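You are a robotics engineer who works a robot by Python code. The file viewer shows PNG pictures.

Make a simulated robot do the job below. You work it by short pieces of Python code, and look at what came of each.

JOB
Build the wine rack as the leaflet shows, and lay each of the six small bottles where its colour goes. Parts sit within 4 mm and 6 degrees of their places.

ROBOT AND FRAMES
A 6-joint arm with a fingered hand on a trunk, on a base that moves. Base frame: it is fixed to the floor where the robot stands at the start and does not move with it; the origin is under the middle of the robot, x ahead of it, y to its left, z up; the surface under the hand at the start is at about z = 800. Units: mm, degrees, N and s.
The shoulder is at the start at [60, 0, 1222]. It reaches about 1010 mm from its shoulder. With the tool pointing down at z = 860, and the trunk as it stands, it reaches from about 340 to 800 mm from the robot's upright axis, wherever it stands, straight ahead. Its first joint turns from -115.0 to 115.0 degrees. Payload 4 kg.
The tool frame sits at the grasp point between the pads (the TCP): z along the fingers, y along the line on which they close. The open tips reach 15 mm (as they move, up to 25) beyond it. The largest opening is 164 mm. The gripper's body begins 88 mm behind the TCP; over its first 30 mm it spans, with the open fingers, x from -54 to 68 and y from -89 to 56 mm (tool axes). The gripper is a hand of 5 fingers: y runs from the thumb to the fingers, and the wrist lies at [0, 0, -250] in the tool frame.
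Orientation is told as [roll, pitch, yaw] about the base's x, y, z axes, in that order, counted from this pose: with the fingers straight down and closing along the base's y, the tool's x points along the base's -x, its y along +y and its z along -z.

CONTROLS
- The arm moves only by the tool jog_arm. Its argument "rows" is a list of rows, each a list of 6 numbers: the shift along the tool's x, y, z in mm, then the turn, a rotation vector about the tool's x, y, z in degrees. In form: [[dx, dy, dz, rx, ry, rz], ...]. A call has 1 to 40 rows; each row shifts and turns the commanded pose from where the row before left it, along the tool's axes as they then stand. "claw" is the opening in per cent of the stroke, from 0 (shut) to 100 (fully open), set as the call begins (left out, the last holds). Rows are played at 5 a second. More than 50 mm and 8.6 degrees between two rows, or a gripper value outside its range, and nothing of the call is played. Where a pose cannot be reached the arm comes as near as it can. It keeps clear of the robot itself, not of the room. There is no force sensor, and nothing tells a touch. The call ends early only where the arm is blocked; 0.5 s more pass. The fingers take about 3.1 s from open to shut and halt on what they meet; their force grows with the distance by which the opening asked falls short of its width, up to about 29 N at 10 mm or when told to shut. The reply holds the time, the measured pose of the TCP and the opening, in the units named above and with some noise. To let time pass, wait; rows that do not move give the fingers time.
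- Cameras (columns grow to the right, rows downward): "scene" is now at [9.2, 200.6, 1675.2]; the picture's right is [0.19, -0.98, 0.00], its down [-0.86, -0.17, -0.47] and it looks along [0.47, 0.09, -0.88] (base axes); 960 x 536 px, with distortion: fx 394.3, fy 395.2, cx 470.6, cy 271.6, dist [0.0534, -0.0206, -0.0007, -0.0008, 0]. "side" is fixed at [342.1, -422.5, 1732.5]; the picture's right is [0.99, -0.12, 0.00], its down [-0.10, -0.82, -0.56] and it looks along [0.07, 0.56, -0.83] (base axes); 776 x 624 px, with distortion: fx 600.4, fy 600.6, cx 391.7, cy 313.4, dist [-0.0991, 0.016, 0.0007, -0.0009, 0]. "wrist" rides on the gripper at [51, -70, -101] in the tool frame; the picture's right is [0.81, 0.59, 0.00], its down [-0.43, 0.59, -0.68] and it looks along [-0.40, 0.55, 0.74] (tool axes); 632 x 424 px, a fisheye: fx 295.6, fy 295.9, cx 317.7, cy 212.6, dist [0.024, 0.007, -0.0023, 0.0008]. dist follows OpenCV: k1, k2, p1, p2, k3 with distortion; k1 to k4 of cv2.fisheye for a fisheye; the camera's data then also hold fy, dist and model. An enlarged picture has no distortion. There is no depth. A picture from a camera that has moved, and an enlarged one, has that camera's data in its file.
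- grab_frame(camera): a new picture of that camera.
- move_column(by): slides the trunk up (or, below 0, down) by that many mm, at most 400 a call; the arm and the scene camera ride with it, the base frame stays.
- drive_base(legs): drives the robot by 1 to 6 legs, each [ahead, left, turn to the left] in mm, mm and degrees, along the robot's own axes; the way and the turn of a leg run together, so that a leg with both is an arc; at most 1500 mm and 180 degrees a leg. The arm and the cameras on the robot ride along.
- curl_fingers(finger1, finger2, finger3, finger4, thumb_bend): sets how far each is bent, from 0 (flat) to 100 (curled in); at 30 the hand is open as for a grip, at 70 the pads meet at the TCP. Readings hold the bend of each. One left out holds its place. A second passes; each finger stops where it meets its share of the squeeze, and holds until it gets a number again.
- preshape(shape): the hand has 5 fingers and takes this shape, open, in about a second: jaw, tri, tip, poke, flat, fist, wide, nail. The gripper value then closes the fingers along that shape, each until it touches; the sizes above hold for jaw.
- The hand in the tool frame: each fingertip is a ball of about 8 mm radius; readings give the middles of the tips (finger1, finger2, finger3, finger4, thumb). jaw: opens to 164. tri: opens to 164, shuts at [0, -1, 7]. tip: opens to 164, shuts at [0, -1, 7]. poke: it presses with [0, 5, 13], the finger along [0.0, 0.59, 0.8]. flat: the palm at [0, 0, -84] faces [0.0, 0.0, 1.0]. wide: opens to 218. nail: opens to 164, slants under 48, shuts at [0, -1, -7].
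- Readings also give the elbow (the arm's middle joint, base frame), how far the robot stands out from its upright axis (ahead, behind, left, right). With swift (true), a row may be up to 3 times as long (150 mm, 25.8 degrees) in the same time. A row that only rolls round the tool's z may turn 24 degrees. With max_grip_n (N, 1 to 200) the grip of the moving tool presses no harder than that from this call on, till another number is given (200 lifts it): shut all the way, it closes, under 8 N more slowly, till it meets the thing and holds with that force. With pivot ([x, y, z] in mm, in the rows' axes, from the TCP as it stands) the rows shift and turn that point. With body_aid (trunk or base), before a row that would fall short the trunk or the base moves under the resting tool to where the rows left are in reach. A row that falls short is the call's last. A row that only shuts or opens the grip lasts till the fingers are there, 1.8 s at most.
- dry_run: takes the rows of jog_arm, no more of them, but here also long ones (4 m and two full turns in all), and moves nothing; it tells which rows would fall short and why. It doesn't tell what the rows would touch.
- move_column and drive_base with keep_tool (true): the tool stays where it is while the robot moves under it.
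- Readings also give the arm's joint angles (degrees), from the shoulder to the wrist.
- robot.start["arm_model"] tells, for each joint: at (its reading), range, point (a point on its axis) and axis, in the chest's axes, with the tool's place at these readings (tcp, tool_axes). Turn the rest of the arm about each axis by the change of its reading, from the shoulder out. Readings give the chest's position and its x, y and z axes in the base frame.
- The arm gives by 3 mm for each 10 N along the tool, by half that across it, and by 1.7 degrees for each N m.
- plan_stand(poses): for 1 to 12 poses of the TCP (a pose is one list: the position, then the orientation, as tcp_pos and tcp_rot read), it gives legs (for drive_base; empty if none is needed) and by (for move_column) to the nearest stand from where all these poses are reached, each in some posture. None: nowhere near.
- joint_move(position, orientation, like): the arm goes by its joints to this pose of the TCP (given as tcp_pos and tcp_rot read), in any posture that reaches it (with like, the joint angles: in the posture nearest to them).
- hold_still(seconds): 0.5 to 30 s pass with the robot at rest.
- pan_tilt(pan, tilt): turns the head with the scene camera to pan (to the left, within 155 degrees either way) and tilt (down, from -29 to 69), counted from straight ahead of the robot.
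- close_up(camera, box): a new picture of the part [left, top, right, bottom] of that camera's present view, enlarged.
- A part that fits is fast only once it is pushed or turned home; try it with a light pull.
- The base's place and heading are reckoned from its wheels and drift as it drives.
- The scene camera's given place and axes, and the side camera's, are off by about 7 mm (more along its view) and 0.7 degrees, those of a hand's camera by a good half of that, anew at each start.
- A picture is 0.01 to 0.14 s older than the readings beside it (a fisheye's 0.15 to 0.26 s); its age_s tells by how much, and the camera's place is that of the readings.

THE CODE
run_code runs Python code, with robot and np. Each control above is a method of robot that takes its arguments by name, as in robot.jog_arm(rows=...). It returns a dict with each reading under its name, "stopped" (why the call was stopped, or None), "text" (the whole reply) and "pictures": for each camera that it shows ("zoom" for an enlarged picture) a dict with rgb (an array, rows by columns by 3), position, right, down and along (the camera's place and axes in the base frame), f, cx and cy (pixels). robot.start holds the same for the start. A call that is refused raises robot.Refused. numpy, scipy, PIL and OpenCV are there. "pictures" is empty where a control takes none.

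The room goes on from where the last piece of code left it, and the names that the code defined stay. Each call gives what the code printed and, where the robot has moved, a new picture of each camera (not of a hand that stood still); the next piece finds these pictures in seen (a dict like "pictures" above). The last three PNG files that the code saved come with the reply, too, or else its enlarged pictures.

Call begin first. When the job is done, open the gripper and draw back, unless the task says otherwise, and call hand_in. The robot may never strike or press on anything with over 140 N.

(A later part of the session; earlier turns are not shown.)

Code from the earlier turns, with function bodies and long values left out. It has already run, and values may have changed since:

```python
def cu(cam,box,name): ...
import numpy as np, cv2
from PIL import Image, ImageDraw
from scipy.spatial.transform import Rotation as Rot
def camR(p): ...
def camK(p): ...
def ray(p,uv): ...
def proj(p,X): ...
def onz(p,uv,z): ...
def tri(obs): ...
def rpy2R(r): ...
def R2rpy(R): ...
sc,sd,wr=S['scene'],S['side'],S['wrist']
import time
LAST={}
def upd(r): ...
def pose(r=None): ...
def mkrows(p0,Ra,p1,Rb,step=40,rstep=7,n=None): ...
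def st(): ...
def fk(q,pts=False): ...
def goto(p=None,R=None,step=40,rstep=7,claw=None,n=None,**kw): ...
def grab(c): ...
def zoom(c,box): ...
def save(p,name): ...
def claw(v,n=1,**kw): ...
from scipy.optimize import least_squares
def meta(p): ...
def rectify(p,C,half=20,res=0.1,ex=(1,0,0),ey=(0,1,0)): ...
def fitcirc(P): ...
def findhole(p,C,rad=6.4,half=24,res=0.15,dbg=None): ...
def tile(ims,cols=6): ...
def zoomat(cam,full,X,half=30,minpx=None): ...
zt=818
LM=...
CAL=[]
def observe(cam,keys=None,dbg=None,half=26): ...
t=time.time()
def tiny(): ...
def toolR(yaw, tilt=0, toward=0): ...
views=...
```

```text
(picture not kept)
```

```python
goto([600,-60,1180],toolR(60)); goto([450,-330,1200],toolR(0)); st()
d=observe('side');CAL.append(d);print(list(d['obs']))
for pan,tilt in [(11,61.6),(-15,50),(35,45),(0,35),(40,68),(-20,68)]:
    upd(robot.pan_tilt(pan=pan,tilt=tilt)); upd(robot.hold_still(seconds=0.5))
    d=observe('scene');CAL.append(d);print(d['head'],list(d['obs']))
upd(robot.pan_tilt(pan=11,tilt=61.6))
keys=list(LM)
def corr(pos,R,x):  # x: t(3) in camera axes, rotvec(3) deg in camera axes
    return pos+R.T@x[:3], (R.T@Rot.from_rotvec(np.radians(x[3:6])).as_matrix()).T
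def BA(CAL,sp=0.4,sr=0.1):
    nv=len(CAL)
    def unpack(x): return {'wrist':x[:6],'scene':x[6:12],'side':x[12:18]},x[18:18+3*len(keys)].reshape(-1,3),x[18+3*len(keys):].reshape(-1,6)
    def res(x,det=False):
        cc,L,nz=unpack(x);out=[];D=[]
        for d,e in zip(CAL,nz):
            pos,R=corr(d['pos'],d['R'],cc[d['cam']]+e*(d['cam']!='side'))
            for k,v in d['obs'].items():
                c=R@(L[keys.index(k)]-pos);dist=np.linalg.norm(c);r=(c/dist-v/np.linalg.norm(v))*dist
                out+=list(r/0.12);D.append((d['cam'],k,np.linalg.norm(r)))
            out+=list(e[:3]/sp)+list(e[3:]/sr)
        for c in cc: out+=list(cc[c][:3]/10)+list(cc[c][3:]/1.0)
        return D if det else np.array(out)
    x0=np.r_[np.zeros(18),np.array([LM[k] for k in keys],float).ravel(),np.zeros(6*nv)]
    s=least_squares(res,x0,loss='soft_l1',f_scale=2)
    cov=np.sqrt(np.diag(np.linalg.inv(s.jac.T@s.jac)))
    return unpack(s.x),unpack(cov),res(s.x,True)
(cc,L,nz),(scc,sL,_),D=BA(CAL)
for c in cc: print(c,cc[c],scc[c])
for k,l,s in zip(keys,L,sL): print(k,l,s)
print(nz); print(np.round([d[2] for d in D],2))
tiny()
```

```text
t 122.6 tcp [449.3, -330.2, 1200.4] [0.3, 0.0, -0.1] w 163.9 J [40.5, 13.0, 0.0, 97.7, 0.2, 69.5, -130.5]
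['BL', 'B2R']
[10.9, 61.6] ['FL', 'BL', 'FR', 'BR', 'B1L', 'B1R', 'N1L', 'N1R', 'B2R']
[-14.9, 50.0] ['FL', 'BL', 'FR', 'BR', 'B1L', 'B1R', 'N1R', 'B2R']
[35.1, 45.1] ['FL', 'BL', 'FR', 'BR', 'B1L', 'B1R', 'N1L', 'N1R', 'B2R']
[0.1, 35.0] ['FL', 'BL', 'FR', 'BR', 'B1R', 'B2R']
[39.9, 68.0] ['FL', 'BL', 'FR', 'BR', 'B1L', 'B1R', 'N1L', 'N1R', 'B2R']
[-20.0, 68.0] ['FL', 'BL', 'FR', 'BR', 'B1L', 'B1R', 'N1L', 'N1R', 'B2R']
wrist [-0.7  -1.22 -1.04 -0.36  0.12 -0.07] [0.27 0.48 0.56 0.04 0.06 0.05]
scene [ 0.81  1.47  2.25  0.09 -0.82 -0.12] [0.47 0.56 0.77 0.05 0.05 0.07]
side [ 0.14  0.79  0.57 -0.19 -0.05 -0.01] [7.59 8.62 5.55 0.45 0.43 0.1 ]
FL [552.06  53.94 820.71] [0.22 0.24 0.78]
BL [676.1  155.36 820.75] [0.25 0.23 0.81]
FR [ 723.25 -155.31  820.66] [0.25 0.24 0.84]
BR [847.41 -53.92 820.6 ] [0.35 0.25 0.92]
B1L [327.85 252.84 880.44] [0.39 0.41 0.78]
B1R [456.32  15.09 880.65] [0.23 0.28 0.76]
N1L [135.62 530.4  880.4 ] [0.78 1.14 2.51]
N1R [272.93 297.56 880.36] [0.45 0.47 0.79]
B2R [868.11 257.16 880.88] [0.39 0.34 0.86]
[[ 0.03 -0.09 -0.21  0.04 -0.03  0.06]
 [ 0.08 -0.4  -0.12  0.16  0.04 -0.01]
 [-0.22  0.06 -0.23 -0.01 -0.13 -0.02]
 [ 0.04  0.02  0.06 -0.02  0.02 -0.04]
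 [-0.2   0.34 -0.28 -0.06  0.05 -0.11]
 [ 0.2  -0.07  0.5  -0.02  0.11 -0.04]
 [ 0.32  0.31  0.29 -0.1   0.11  0.01]
 [-0.37 -0.02 -0.05  0.   -0.14  0.01]
 [-0.33  0.38  0.11 -0.14 -0.1   0.06]
 [ 0.31  0.3  -0.12 -0.05  0.04 -0.02]
 [ 0.61 -0.21 -0.42  0.03  0.11  0.07]
 [ 0.06 -0.04 -0.01  0.02  0.02  0.01]
 [ 0.    0.    0.    0.   -0.    0.  ]
 [ 0.54  0.35 -0.32 -0.03  0.16  0.08]
 [-0.15 -0.18 -0.34  0.06 -0.   -0.04]
 [-0.23 -0.42  0.37  0.01 -0.11  0.06]
 [-0.08 -0.15  0.64  0.06 -0.03 -0.01]
 [-0.5  -0.18  0.29  0.05 -0.13 -0.07]
 [ 0.    0.    0.   -0.   -0.    0.  ]
 [ 0.03 -0.01 -0.05  0.    0.   -0.01]
 [-0.06 -0.01 -0.01 -0.   -0.02  0.01]
 [ 0.05  0.02  0.1   0.    0.   -0.  ]
 [-0.04 -0.01  0.02 -0.   -0.01  0.02]
 [ 0.05 -0.01  0.    0.    0.02 -0.02]
 [-0.03  0.02 -0.05 -0.   -0.01 -0.  ]]
[0.03 0.03 0.03 0.02 0.01 0.   0.06 0.01 0.02 0.04 0.02 0.03 0.03 0.05 0.05 0.05 0.06 0.03 0.04 0.03 0.05 0.05 0.04 0.03 0.04 0.03 0.02 0.09 0.04 0.07 0.06
 0.04 0.05 0.05 0.   0.   0.09 0.03 0.03 0.01 0.04 0.03 0.03 0.07 0.03 0.08 0.03 0.02 0.03 0.09 0.08 0.04 0.13 0.06 0.   0.   0.01 0.02 0.   0.01 0.02 0.01
 0.02 0.03 0.01 0.01 0.01 0.02 0.01 0.02 0.01 0.01 0.02 0.02 0.01 0.   0.01 0.   0.01 0.02 0.01 0.02 0.01 0.01 0.01 0.   0.01 0.01 0.01 0.   0.01 0.02 0.02
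 0.03 0.01 0.04 0.02 0.   0.01 0.01 0.01 0.01 0.01 0.01 0.02 0.01]
at 135 s; pictures: scene, wrist, side, t.png
```

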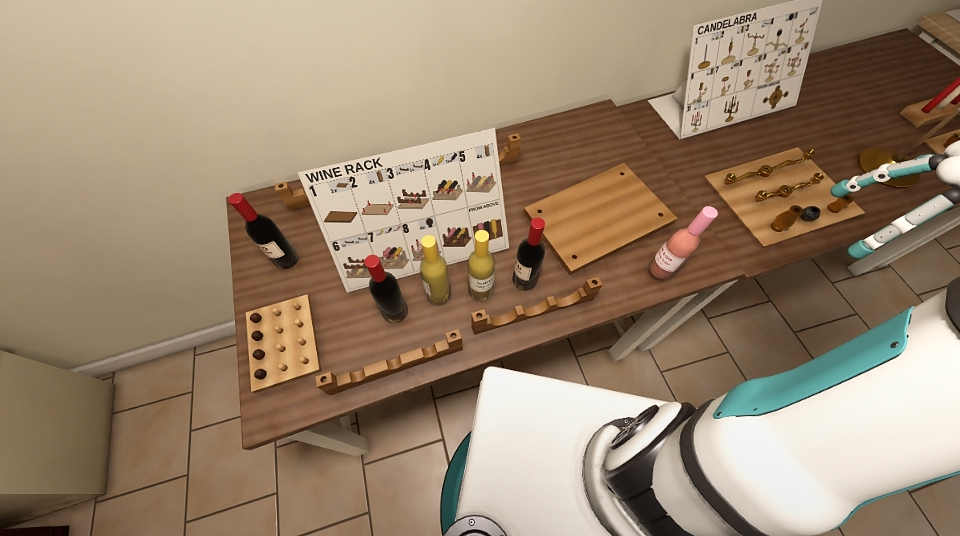

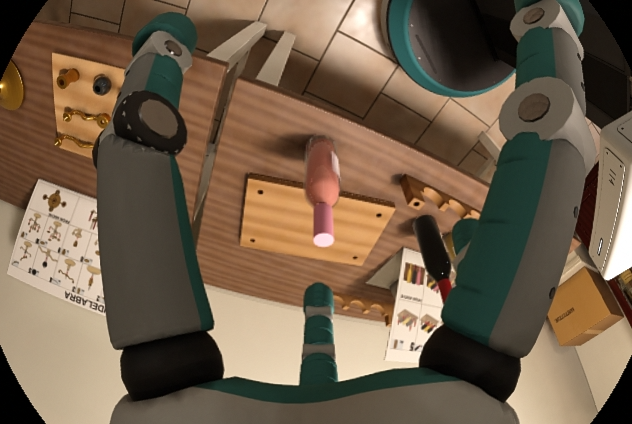

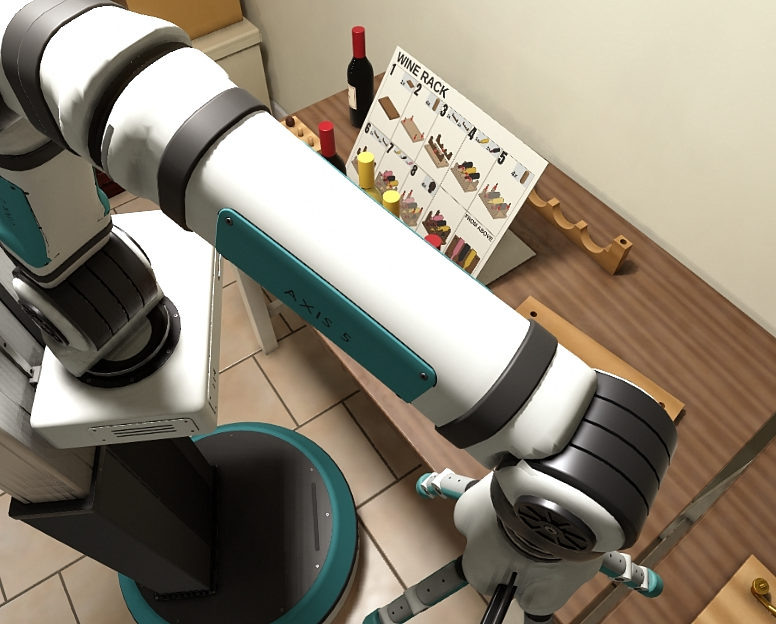

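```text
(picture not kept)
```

```python
for k,l in zip(keys,L): LM[k]=list(l)
goto([500,119,1200],toolR(0)); upd(robot.hold_still(seconds=0.5))
d=observe('side');CAL.append(d);print(list(d['obs']))
d=observe('wrist');CAL.append(d);print(list(d['obs']))
(cc,L,nz),(scc,sL,_),D=BA(CAL)
for c in cc: print(c,cc[c],scc[c])
for k,l,s in zip(keys,L,sL): print(k,l,s); LM[k]=list(l)
def dist(a,b): return np.linalg.norm(np.array(LM[a])-LM[b])
print([round(dist(*p),2) for p in [('FL','BL'),('FR','BR'),('FL','FR'),('BL','BR'),('B1L','B1R'),('N1L','N1R')]])
CC={k:v.copy() for k,v in cc.items()}
def fix(p,cam):
    q=dict(p);pos,R=corr(np.array(p['position'],float),camR(p),CC[cam])
    q['position']=pos;q['right'],q['down'],q['along']=R;q['cam']=cam
    return q
def G(cam): return fix(grab(cam),cam)
def Z(cam,box): return fix(zoom(cam,box),cam)
def ZA(full,X,half=30,minpx=None):
    z=zoomat(full['cam'],full,X,half,minpx)
    if z is None: return None
    for k in ['position','right','down','along','cam']: z[k]=full[k]
    return z
sc=G('scene');sd=G('side')
# top view of the table
def topview(p,C,z,half,res,ang=0):
    a=np.radians(ang);ex=np.array([np.sin(a),-np.cos(a),0]);ey=-np.array([np.cos(a),np.sin(a),0])
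    return rectify(p,[C[0],C[1],z],half,res,ex,ey)
z1=ZA(sd,[700,0,820],200);z2=ZA(sc,[700,0,820],170)
angB=np.degrees(np.arctan2(*(np.array(LM['BL'])-LM['FL']+LM['BR']-LM['FR'])[[1,0]]));print(angB)
CB=np.mean([LM[k] for k in ['FL','FR','BL','BR']],0);print(CB)
save(topview(z1,CB,CB[2],200,0.4,angB),'z1.png');save(topview(z2,CB,CB[2],200,0.4,angB),'z2.png')
```

```text
['FL', 'BL', 'FR', 'BR', 'B1L', 'B1R', 'N1L', 'N1R', 'B2R']
['FL', 'BL', 'FR', 'B1L', 'N1R', 'B2R']
wrist [-0.53 -1.32 -1.02 -0.38  0.1  -0.07] [0.25 0.47 0.56 0.04 0.05 0.05]
scene [ 0.88  1.42  2.58  0.1  -0.82 -0.12] [0.46 0.54 0.75 0.05 0.05 0.07]
side [-2.94  1.01  2.73 -0.18  0.13 -0.03] [0.92 1.02 0.79 0.06 0.05 0.04]
FL [552.16  53.92 820.78] [0.2  0.23 0.77]
BL [676.17 155.29 820.83] [0.24 0.22 0.8 ]
FR [ 723.25 -155.25  820.75] [0.24 0.23 0.81]
BR [847.3  -53.9  820.78] [0.29 0.24 0.85]
B1L [328.03 252.79 880.51] [0.37 0.39 0.77]
B1R [456.44  15.09 880.68] [0.22 0.26 0.75]
N1L [135.95 530.39 880.14] [0.64 0.73 0.99]
N1R [273.13 297.5  880.46] [0.42 0.45 0.78]
B2R [868.18 257.05 880.91] [0.36 0.32 0.84]
[np.float64(160.16), np.float64(160.19), np.float64(270.22), np.float64(270.28), np.float64(270.16), np.float64(270.29)]
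39.255722758341385
[699.72   0.02 820.79]
at 139 s; pictures: scene, wrist, side, z1.png, z2.png
```

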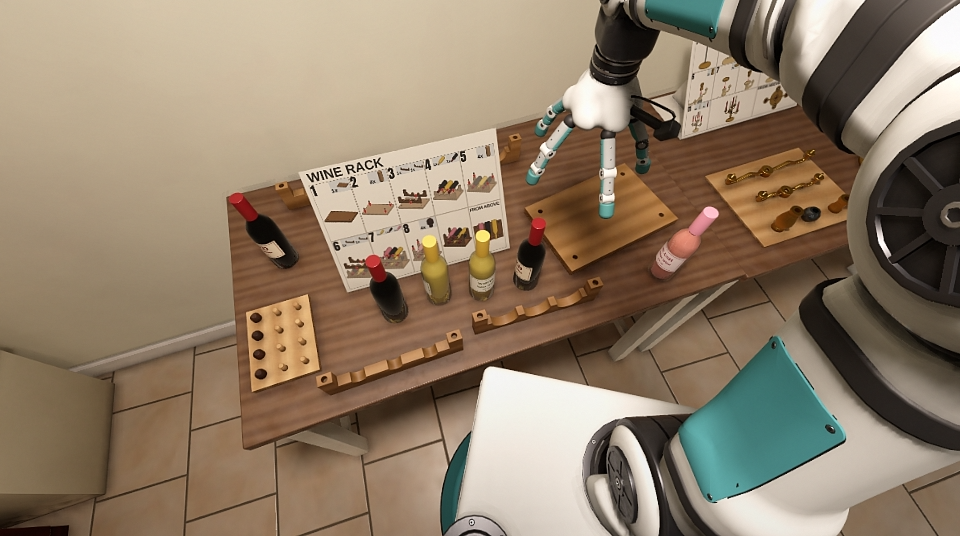

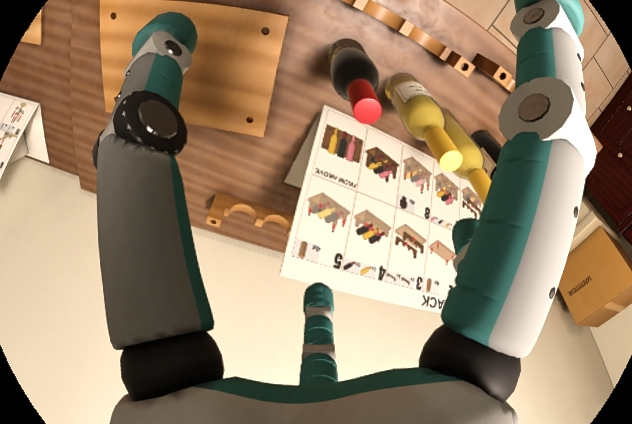

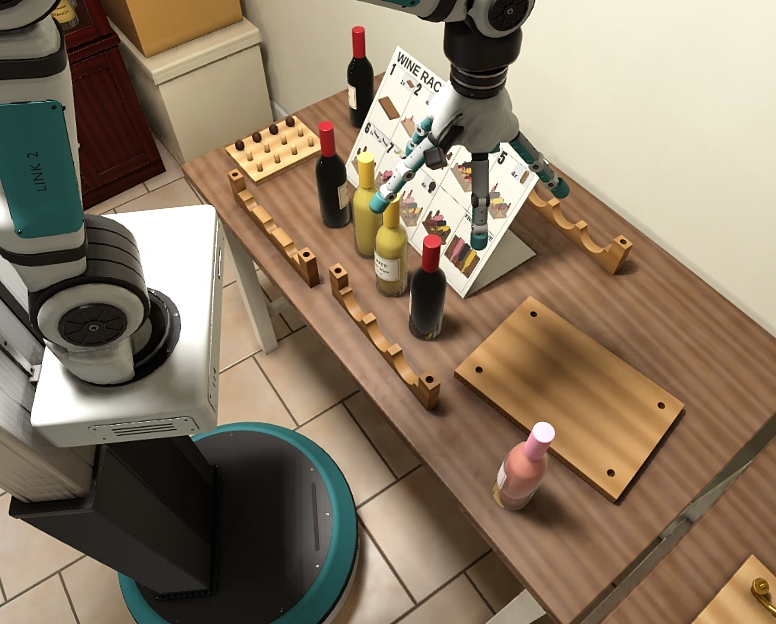

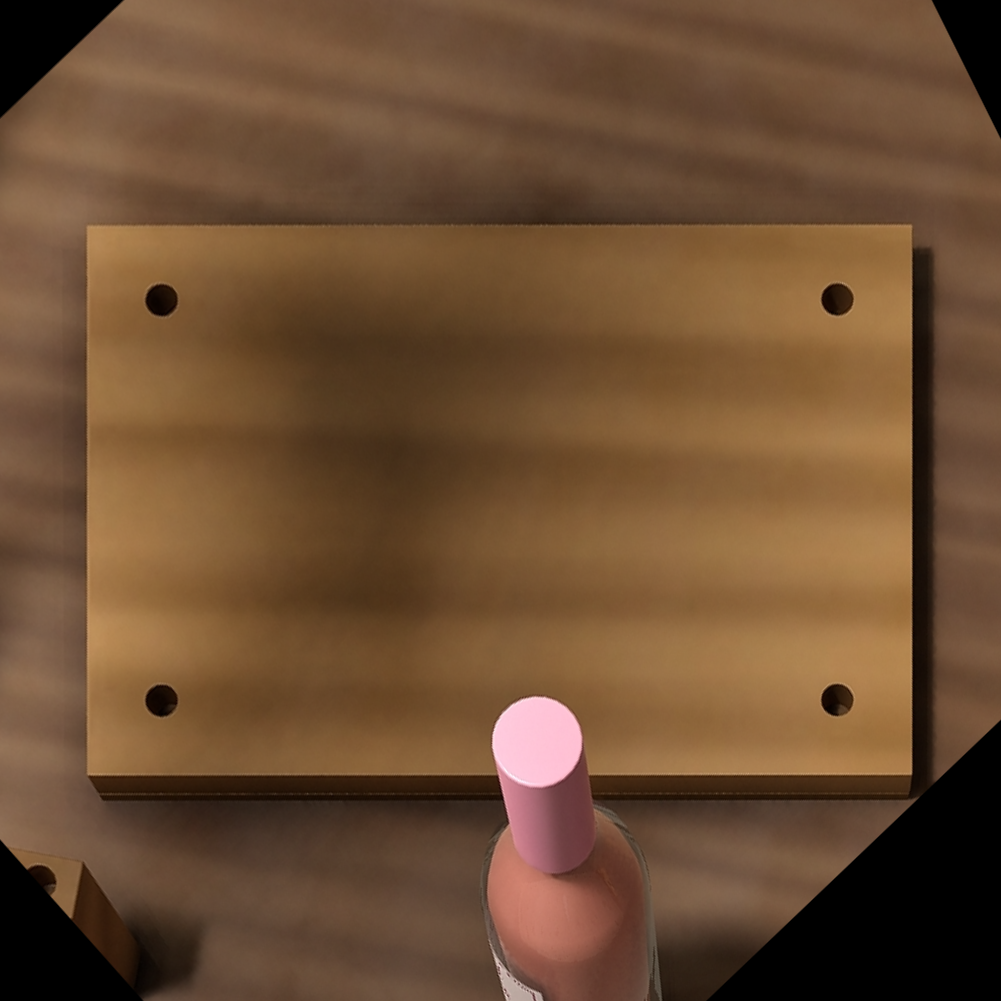

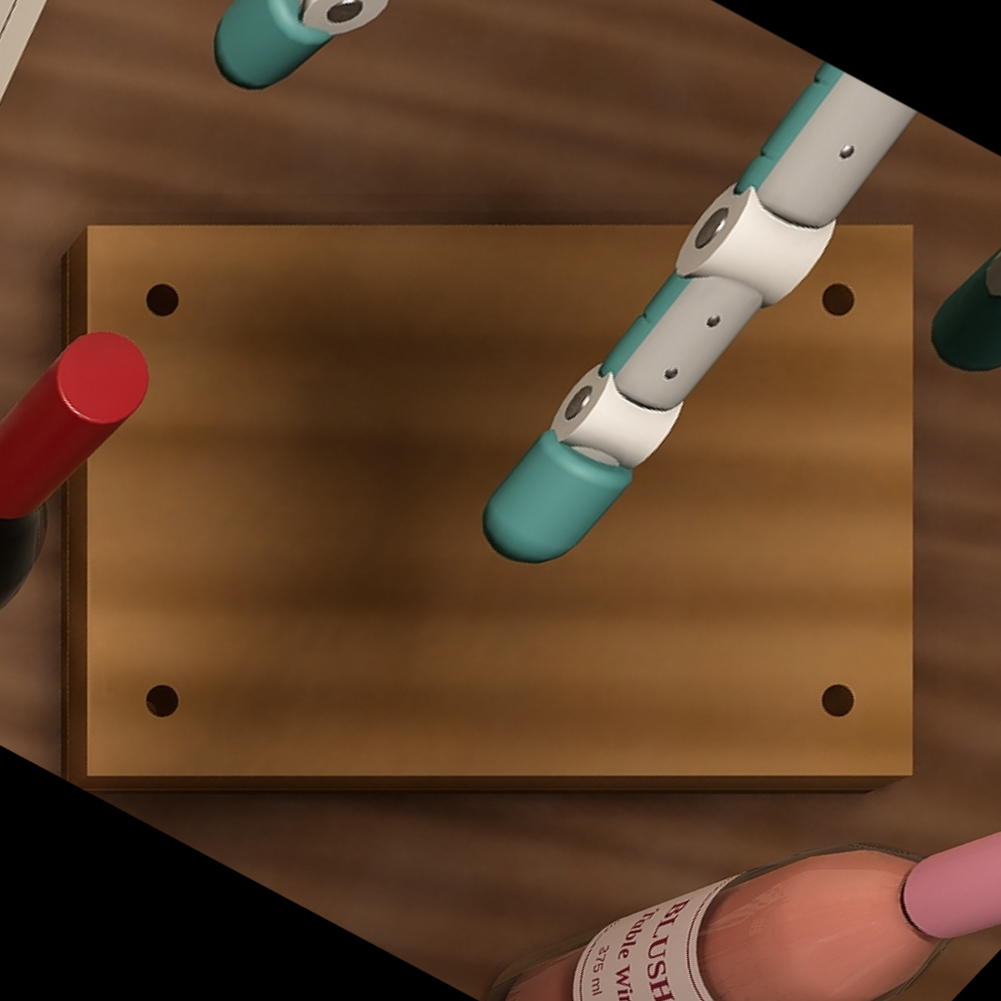

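```python
def gridim(im,res,step=10,org=(0,0),lab=20):
    im=im.copy();n=(im.shape[0]-1)//2
    P=Image.fromarray(im);d=ImageDraw.Draw(P,'RGBA')
    k=int(n*res//step)
    for i in range(-k,k+1):
        x=n+i*step/res
        d.line([(x,0),(x,im.shape[0])],fill=(0,255,255,70 if (i*step)%lab else 130));d.line([(0,x),(im.shape[1],x)],fill=(0,255,255,70 if (i*step)%lab else 130))
        if (i*step)%lab==0:
            for yy in (n-int(n*0.45),n+int(n*0.4)): d.text((x+2,yy),str(i*step+org[0]),fill=(255,255,255,255))
            d.text((2,x-10),str(-i*step+org[1]),fill=(255,255,255,255))
    return np.array(P)
ims=[]
for a,b in [('B1L','B1R'),('N1L','N1R')]:
    A,B=np.array(LM[a]),np.array(LM[b]);ex=(B-A)/np.linalg.norm(B-A);ex[2]=0;ny=np.array([ex[1],-ex[0],0])
    print(ny,np.degrees(np.arctan2(-ny[1],-ny[0])))
    C=(A+B)/2;z=ZA(sc,C-[0,0,40],130)
    im=gridim(rectify(z,C+ny*12+[0,0,-40],160,0.25,ex,(0,0,-1)),0.25,org=(0,-40))
    ims.append(im[340:940])
    save(gridim(rectify(z,C,160,0.25,ex,ny),0.25)[440:840],'z2.png')
save(np.vstack(ims),'z1.png')
```

```text
[-0.88 -0.48  0.  ] 28.37899093613568
[-0.86 -0.51  0.  ] 30.498547093220193
at 139 s; pictures: z2.png, z1.png
```

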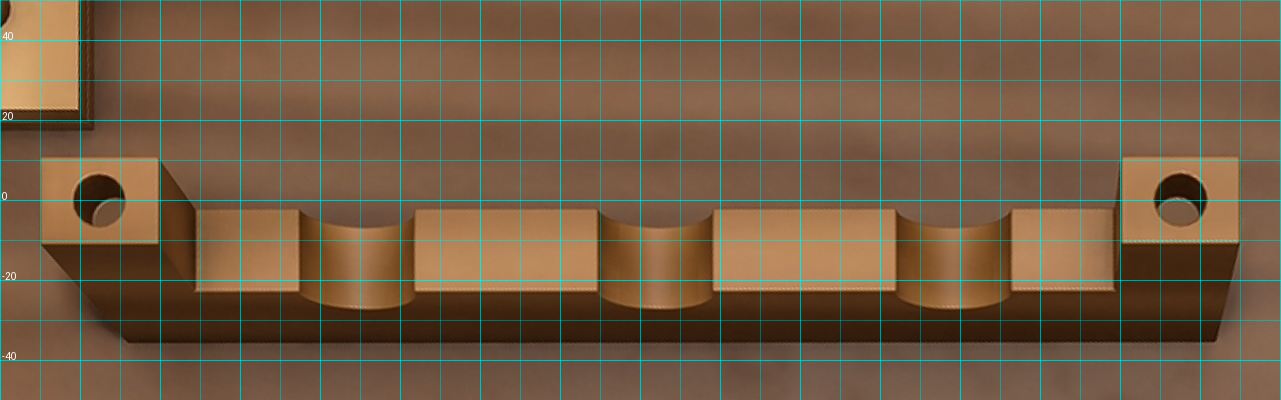

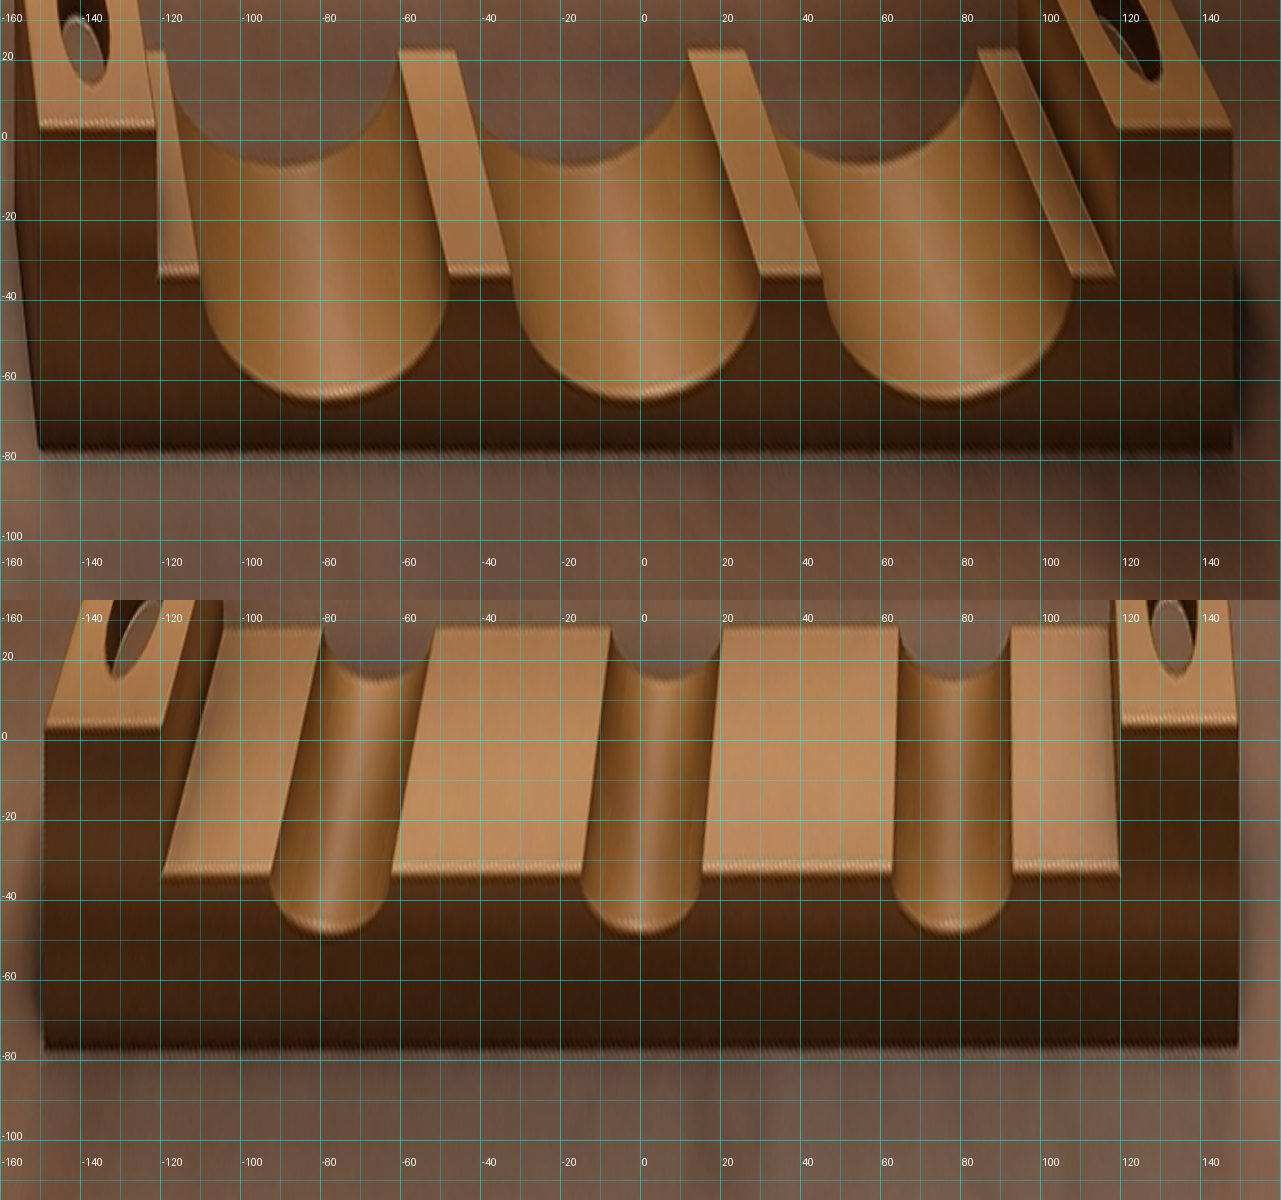

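```python
def finddisk(p,C,rad,half=30,res=0.2,dbg=None,span=2.5):
    # top face of a cap: radial edges on colour, robust circle
    im=rectify(p,C,half,res);n=(len(im)-1)//2
    return im
BT={'rose':((711,213),(543,432)),'red1':((373,261),(326,126)),'wh1':((429,241),(366,157)),'wh2':((482,235),(390,195)),'red2':((538,223),(432,242)),'red3':((237,198),(358,30))}
ims=[];BZ={}
for k,(a,b) in BT.items():
    X,e=tri([(sc,a),(sd,b)]);print(k,X,e)
    X[2]=1040
    z1=ZA(sc,X,35);z2=ZA(sd,X,35);BZ[k]=(X,z1,z2)
    ims+= [gridim(rectify(z,X,25,0.2),0.2,step=5,lab=10) for z in (z1,z2)]
save(tile(ims,4),'z1.png')
X=BZ['rose'][0];v=X-sd['position'];v[2]=0;v/=np.linalg.norm(v);ex=np.array([v[1],-v[0],0])
z=ZA(sd,[X[0],X[1],920],110)
save(z,'z2.png')
```

```text
rose [ 562.26 -156.67 1038.95] [0.33, 0.33]
red1 [ 332.28  457.05 1039.12] [0.19, 0.19]
wh1 [ 395.09  366.17 1038.96] [0.08, 0.08]
wh2 [ 424.83  268.59 1042.23] [0.92, 0.92]
red2 [ 476.68  166.88 1036.93] [1.04, 1.04]
red3 [ 418.11  767.97 1039.48] [0.4, 0.4]
at 139 s; pictures: z1.png, z2.png
```

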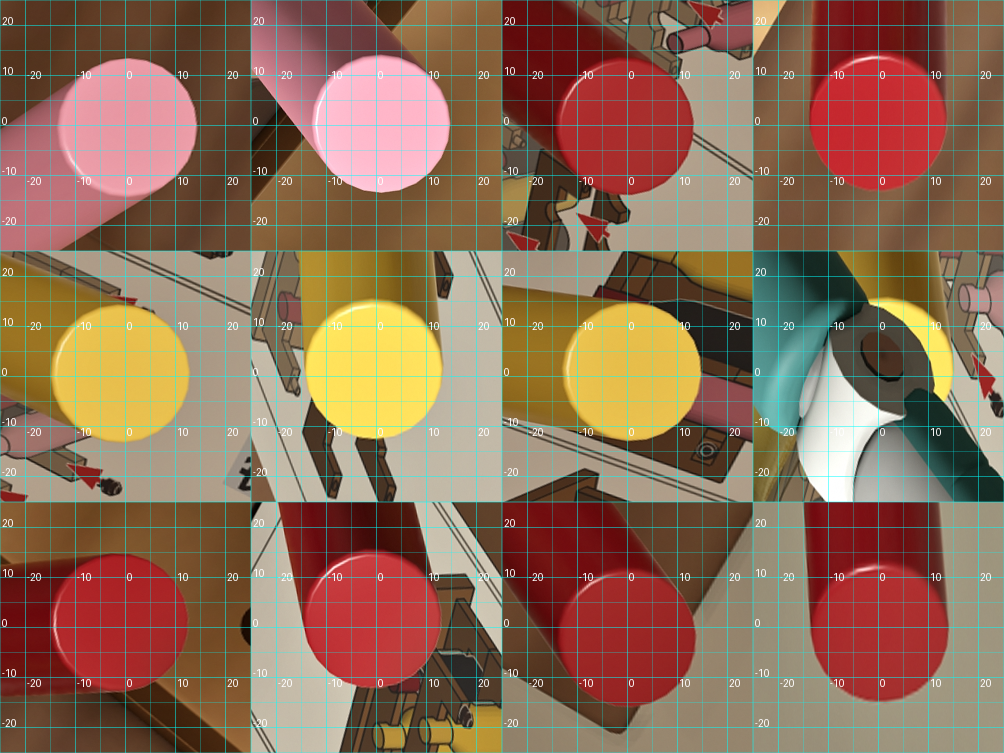

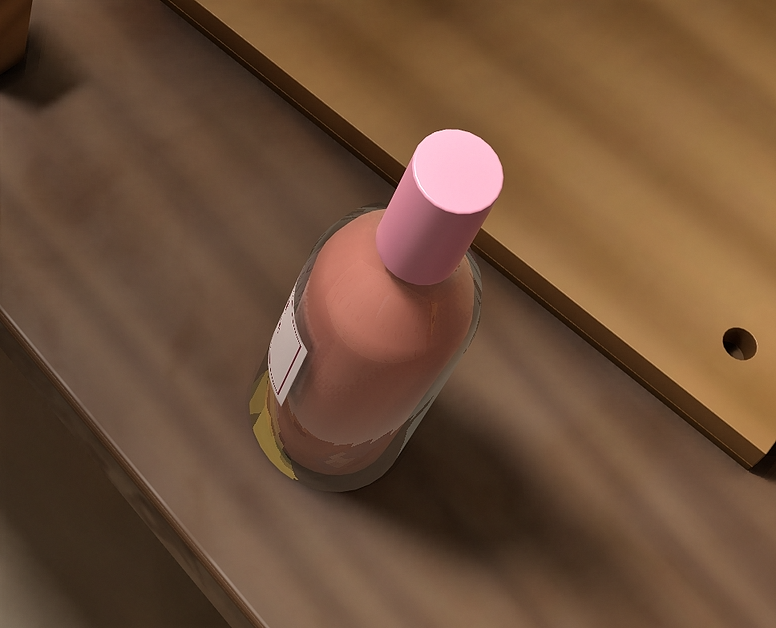

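```python
BOT={'rose':[562.5,-156.7],'red1':[331.9,456.5],'wh1':[394,365.3],'wh2':[425.5,267.7],'red2':[475.2,165.7],'red3':[418,769.7]}
LF={}
for n,a,b in [('TL',(299.5,169),(398,46)),('TR',(495,127.5),(548,162)),('BR',(509,247),(465,295))]:
    LF[n],e=tri([(sc,a),(sd,b)]);print(n,LF[n],e)
LF['BL']=onz(sc,(347,290),802);LF['backR']=onz(sd,(536,253),801);print(LF)
w=G('wrist')
zz=Z('wrist',[305,105,385,185]);save(zz,'z1.png')
zs=Z('side',[435,215,505,295]);save(zs,'z2.png')
X=np.array(BOT['red3']+[920.]);v=X-sd['position'];v[2]=0;v/=np.linalg.norm(v);ex=np.array([v[1],-v[0],0])
z=ZA(sd,X,130)
save(gridim(rectify(z,X,135,0.3,ex,(0,0,-1)),0.3,org=(0,120))[:,250:650],'z3.png')
```

```text
TL [ 489.04  652.78 1068.9 ] [2.79, 2.79]
TR [ 688.05  290.41 1065.63] [0.16, 0.16]
BR [560.   220.57 807.78] [2.04, 2.04]
{'TL': array([ 489.04,  652.78, 1068.9 ]), 'TR': array([ 688.05,  290.41, 1065.63]), 'BR': array([560.  , 220.57, 807.78]), 'BL': array([362.39, 589.55, 802.  ]), 'backR': array([726.93, 312.47, 801.  ])}
at 139 s; pictures: z1.png, z2.png, z3.png
```

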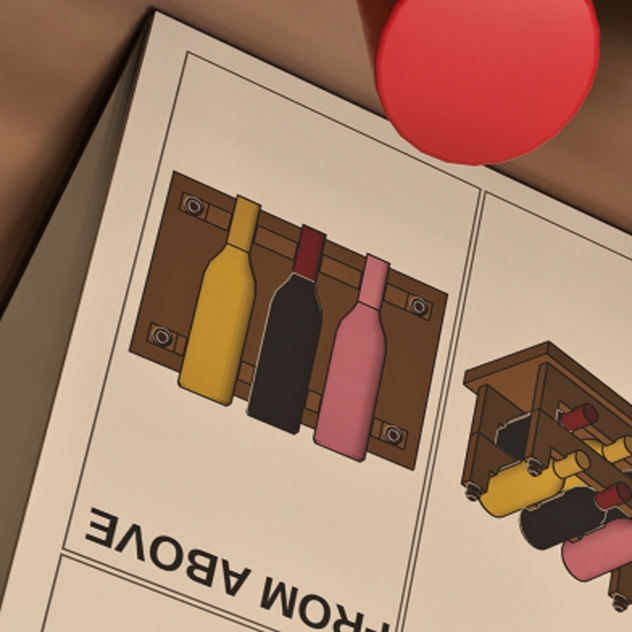

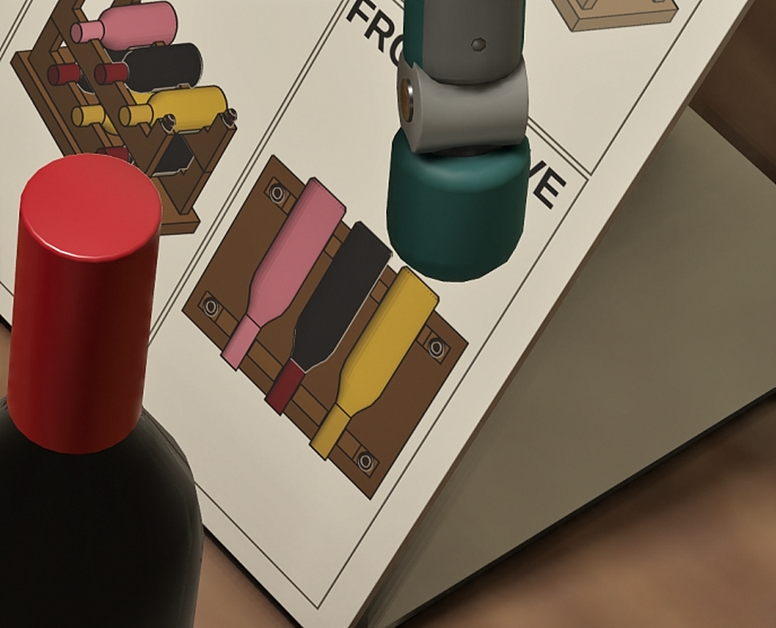

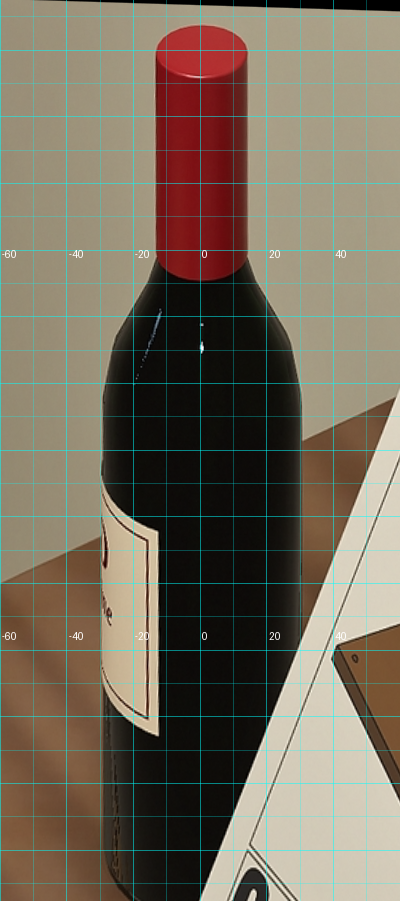

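```python
src=np.float32([(175,171),(448,293),(414,470),(129,351)]) # front-right, front-left, back-left, back-right
res=0.4;n=500
dst=np.float32([(165,110),(-165,110),(-165,-110),(165,-110)])/res+n
H=cv2.getPerspectiveTransform(src,dst.astype(np.float32))
im=cv2.warpPerspective(zz['rgb'],H,(2*n+1,2*n+1),flags=cv2.INTER_CUBIC)
save(gridim(im,res)[130:870],'z1.png')
```

```text
at 139 s; pictures: z1.png
```

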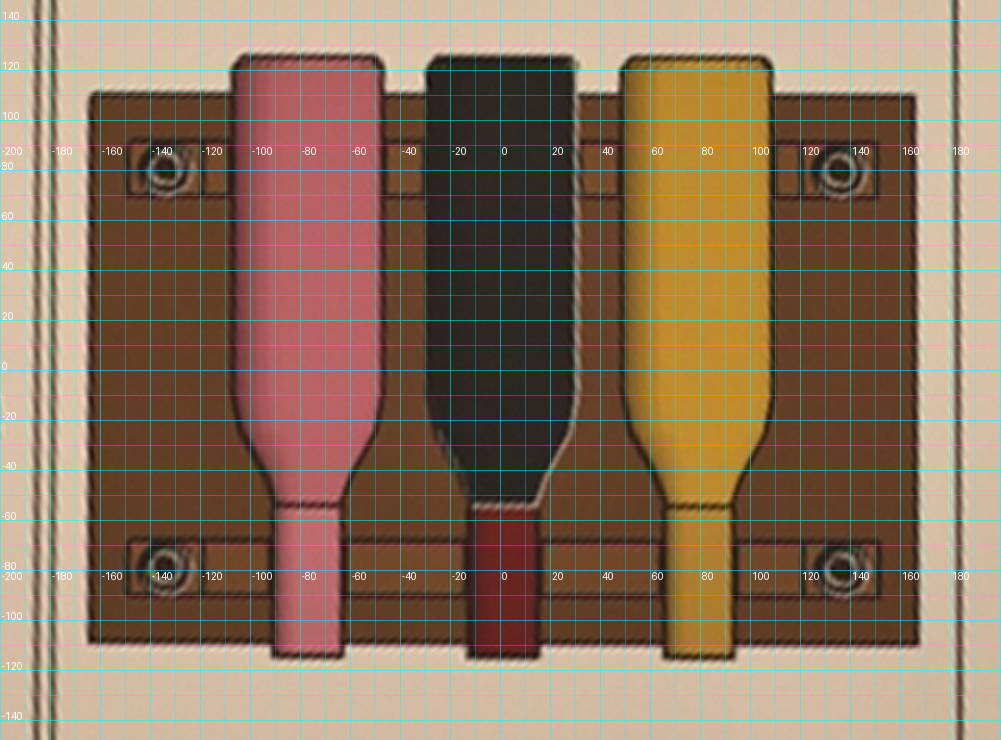

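```python
zt1=Z('scene',[235,288,330,392]);zt2=Z('side',[220,108,330,190])
save(zt1,'z1.png');save(zt2,'z2.png')
```

```text
at 139 s; pictures: z1.png, z2.png
```

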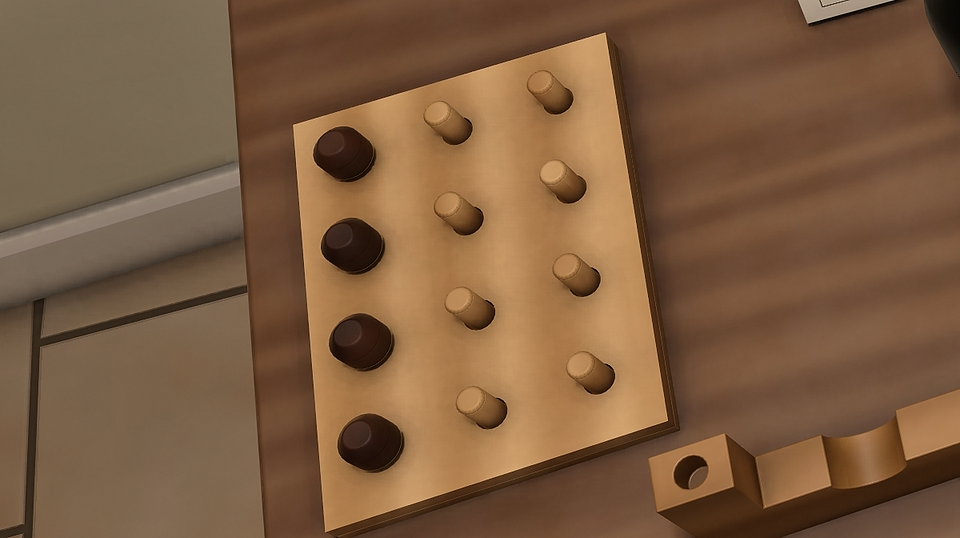

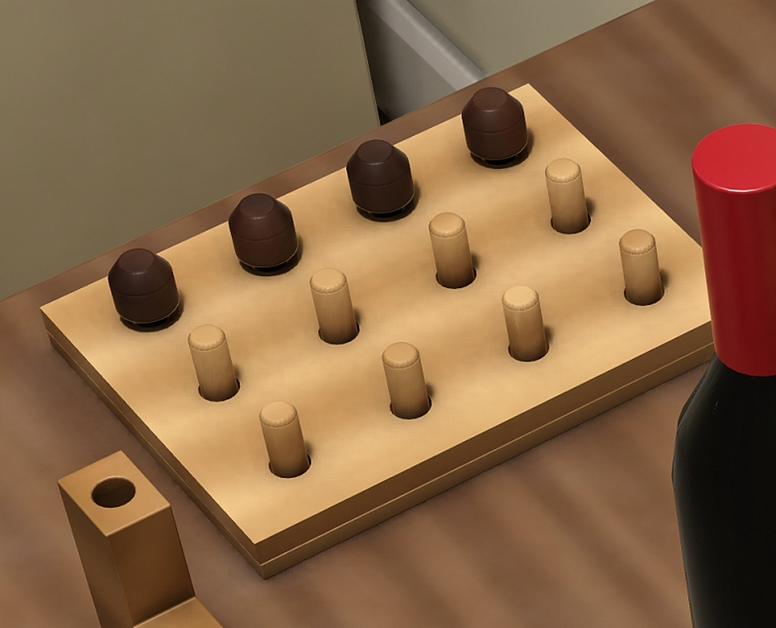

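```python
pts={'trayFL':((325,533),(41,309)),'trayBL':((293,124),(529,84)),'trayFR':((668,421),(256,544)),'trayFRbot':((679,430),(266,578)),
'd0':((581,365),(278,414)),'d1':((567,267),(400,354)),'d2':((554,173),(520,297)),'d3':((541,83),(637,240)),
'd4':((470,399),(206,336)),'d5':((459,300),(328,279)),'d6':((448,205),(446,223)),'d7':((438,113),(563,169)),
'c0':((356,432),(137,257)),'c1':((347,331),(258,202)),'c2':((340,234),(376,148)),'c3':((331,141),(491,95))}
TP={}
for k,(a,b) in pts.items():
    TP[k],e=tri([(zt1,a),(zt2,b)]);print(k,TP[k],e)
ims=[]
for k in ['d0','d5','c0','c2']:
    X=TP[k];v=X-sd['position'];v[2]=0;v/=np.linalg.norm(v);ex=np.array([v[1],-v[0],0])
    z=ZA(sd,X,40);ims.append(gridim(rectify(z,X-[0,0,15],30,0.12,ex,(0,0,-1)),0.12,step=5,lab=10,org=(0,-15)))
save(tile(ims,2),'z1.png')
```

```text
trayFL [ 93.71 697.49 812.16] [0.27, 0.27]
trayBL [258.29 793.17 813.48] [0.21, 0.21]
trayFR [164.91 575.68 813.7 ] [0.35, 0.35]
trayFRbot [165.1  576.43 798.31] [0.49, 0.49]
d0 [175.8  610.58 835.05] [0.18, 0.18]
d1 [214.46 633.06 835.71] [0.36, 0.36]
d2 [253.36 655.74 835.63] [0.39, 0.39]
d3 [292.21 678.5  835.98] [0.46, 0.46]
d4 [153.12 649.46 835.76] [0.01, 0.01]
d5 [191.87 672.1  835.65] [0.32, 0.32]
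d6 [230.47 694.65 835.97] [0.38, 0.38]
d7 [269.65 717.35 835.91] [0.3, 0.3]
c0 [130.88 688.53 837.51] [0.05, 0.05]
c1 [169.64 711.58 837.08] [0.11, 0.11]
c2 [208.54 733.39 837.76] [0.22, 0.22]
c3 [247.36 756.57 837.66] [0.08, 0.08]
at 139 s; pictures: z1.png
```

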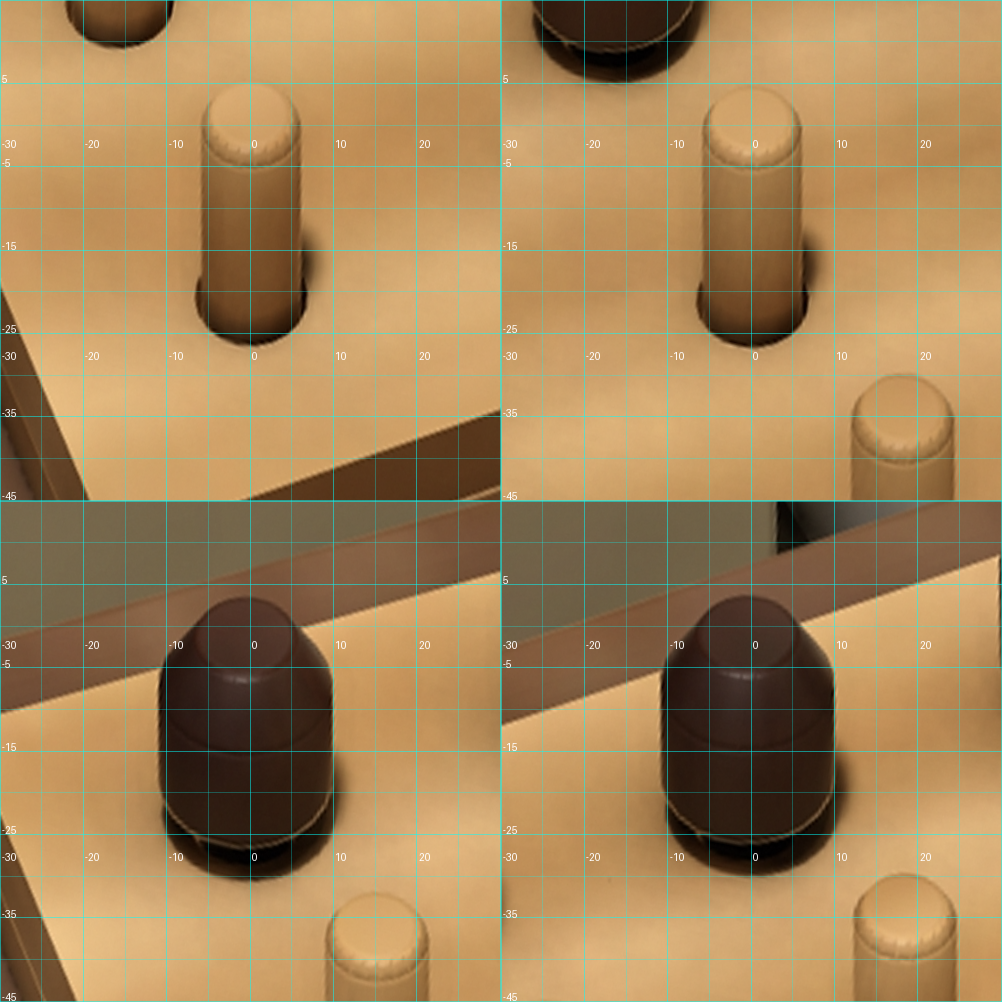

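```python
import pickle
SIDE=meta(sd)
pickle.dump(dict(CC=CC,LM=LM,TP=TP,BOT=BOT,LF=LF,SIDE=SIDE),open('state.pkl','wb'))
r=upd(robot.drive_base(legs=[[0,0,30],[200,0,0]]));print(r['text'])
upd(robot.pan_tilt(pan=0,tilt=62));upd(robot.hold_still(seconds=0.5))
s2=grab('side');print(meta(s2))
sc=G('scene');dbg=[]
for k,X in LM.items():
    z=ZA(sc,X,36)
    if z is None: continue
    h=findhole(z,X,half=26,dbg=dbg)
    if h: print(k,h['X']-X,round(h['r'],2),round(h['rms'],2),h['n'])
tiny()
```

```text
time_s: 143.2
tcp_pos: [549.7, 453.0, 1198.4]
tcp_rot: [-0.3, 0.1, 29.8]
grip_width: 163.9
shape: tri
bend: [0.0, 30.0, 30.0, 0.0, 30.0]
fingertips: [[112.2, -36.0, -10.6], [53.2, 73.0, 6.8], [-53.3, 72.6, 7.5], [-112.6, -37.6, -11.0], [0.5, -90.3, 7.0]]
joint angles: [-15.1, 4.8, 0.0, 108.1, -0.1, 67.1, -74.8]
elbow: [274.7, 175.3, 1568.4]
trunk travel left (down, up): [-750.0, 240.0]
robot x, y, heading: [172.7, 97.6, 29.8]
stands out: [627.0, 327.0, 316.0, 308.0]
chest position: [175.0, 100.6, 1221.7]
chest axes: [[0.8667, 0.4988, -0.0012], [-0.4988, 0.8667, -0.0012], [0.0005, 0.0017, 1.0]]
head pan, tilt: [11.0, 61.5]
{'position': array([ 342.1, -422.5, 1732.5]), 'right': array([ 0.99, -0.12,  0.  ]), 'down': array([-0.1 , -0.82, -0.56]), 'along': array([ 0.07,  0.56, -0.83]), 'f': 600.4, 'cx': 391.7, 'cy': 313.4, 'fy': 600.6, 'dist': array([-0.1 ,  0.02,  0.  , -0.  ,  0.  ]), 'model': 'radial', 'age_s': 0.112}
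FL [2.37 0.04 0.  ] 6.4 0.04 72
BL [ 2.38 -0.03  0.  ] 6.39 0.03 72
N1L [2.65 0.01 0.  ] 6.58 0.06 67
B2R [ 2.31 -0.17  0.  ] 6.38 0.04 72
at 145 s; pictures: scene, wrist, side, t.png
```

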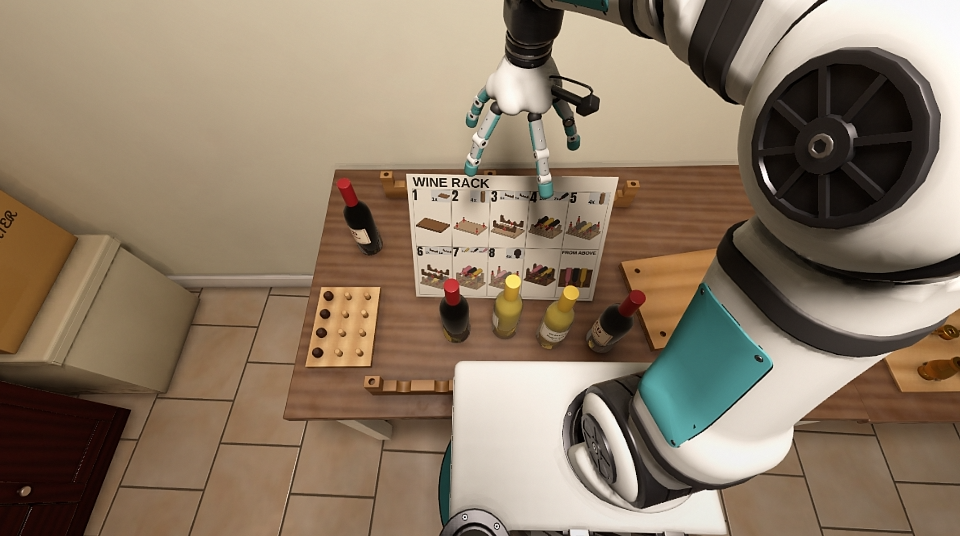

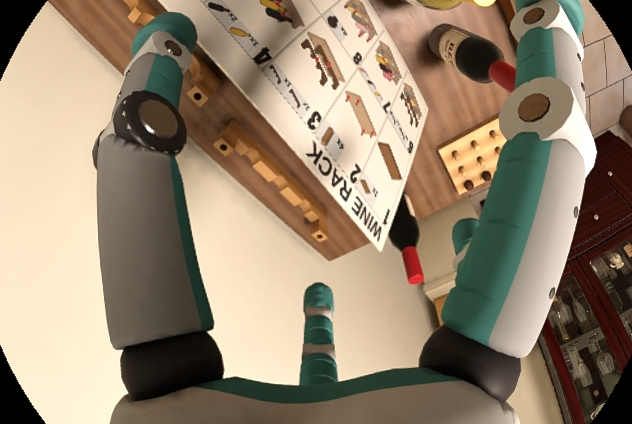

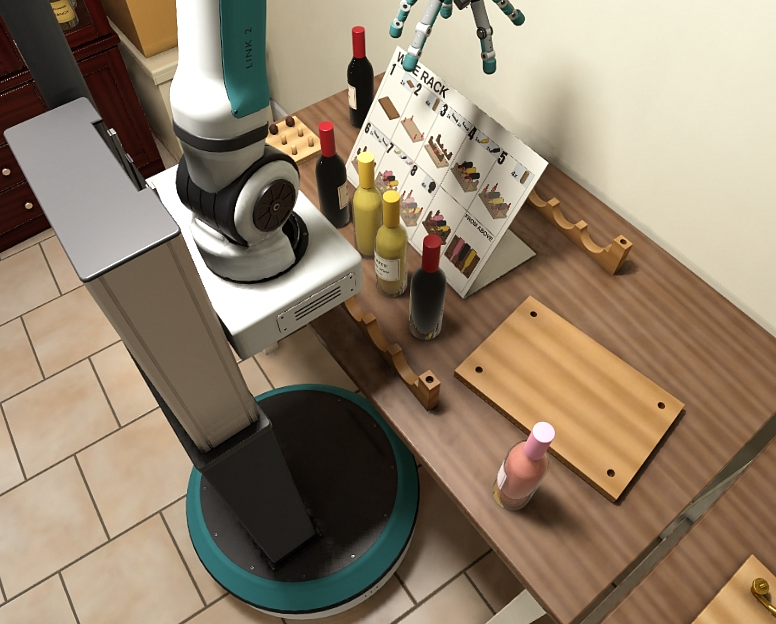

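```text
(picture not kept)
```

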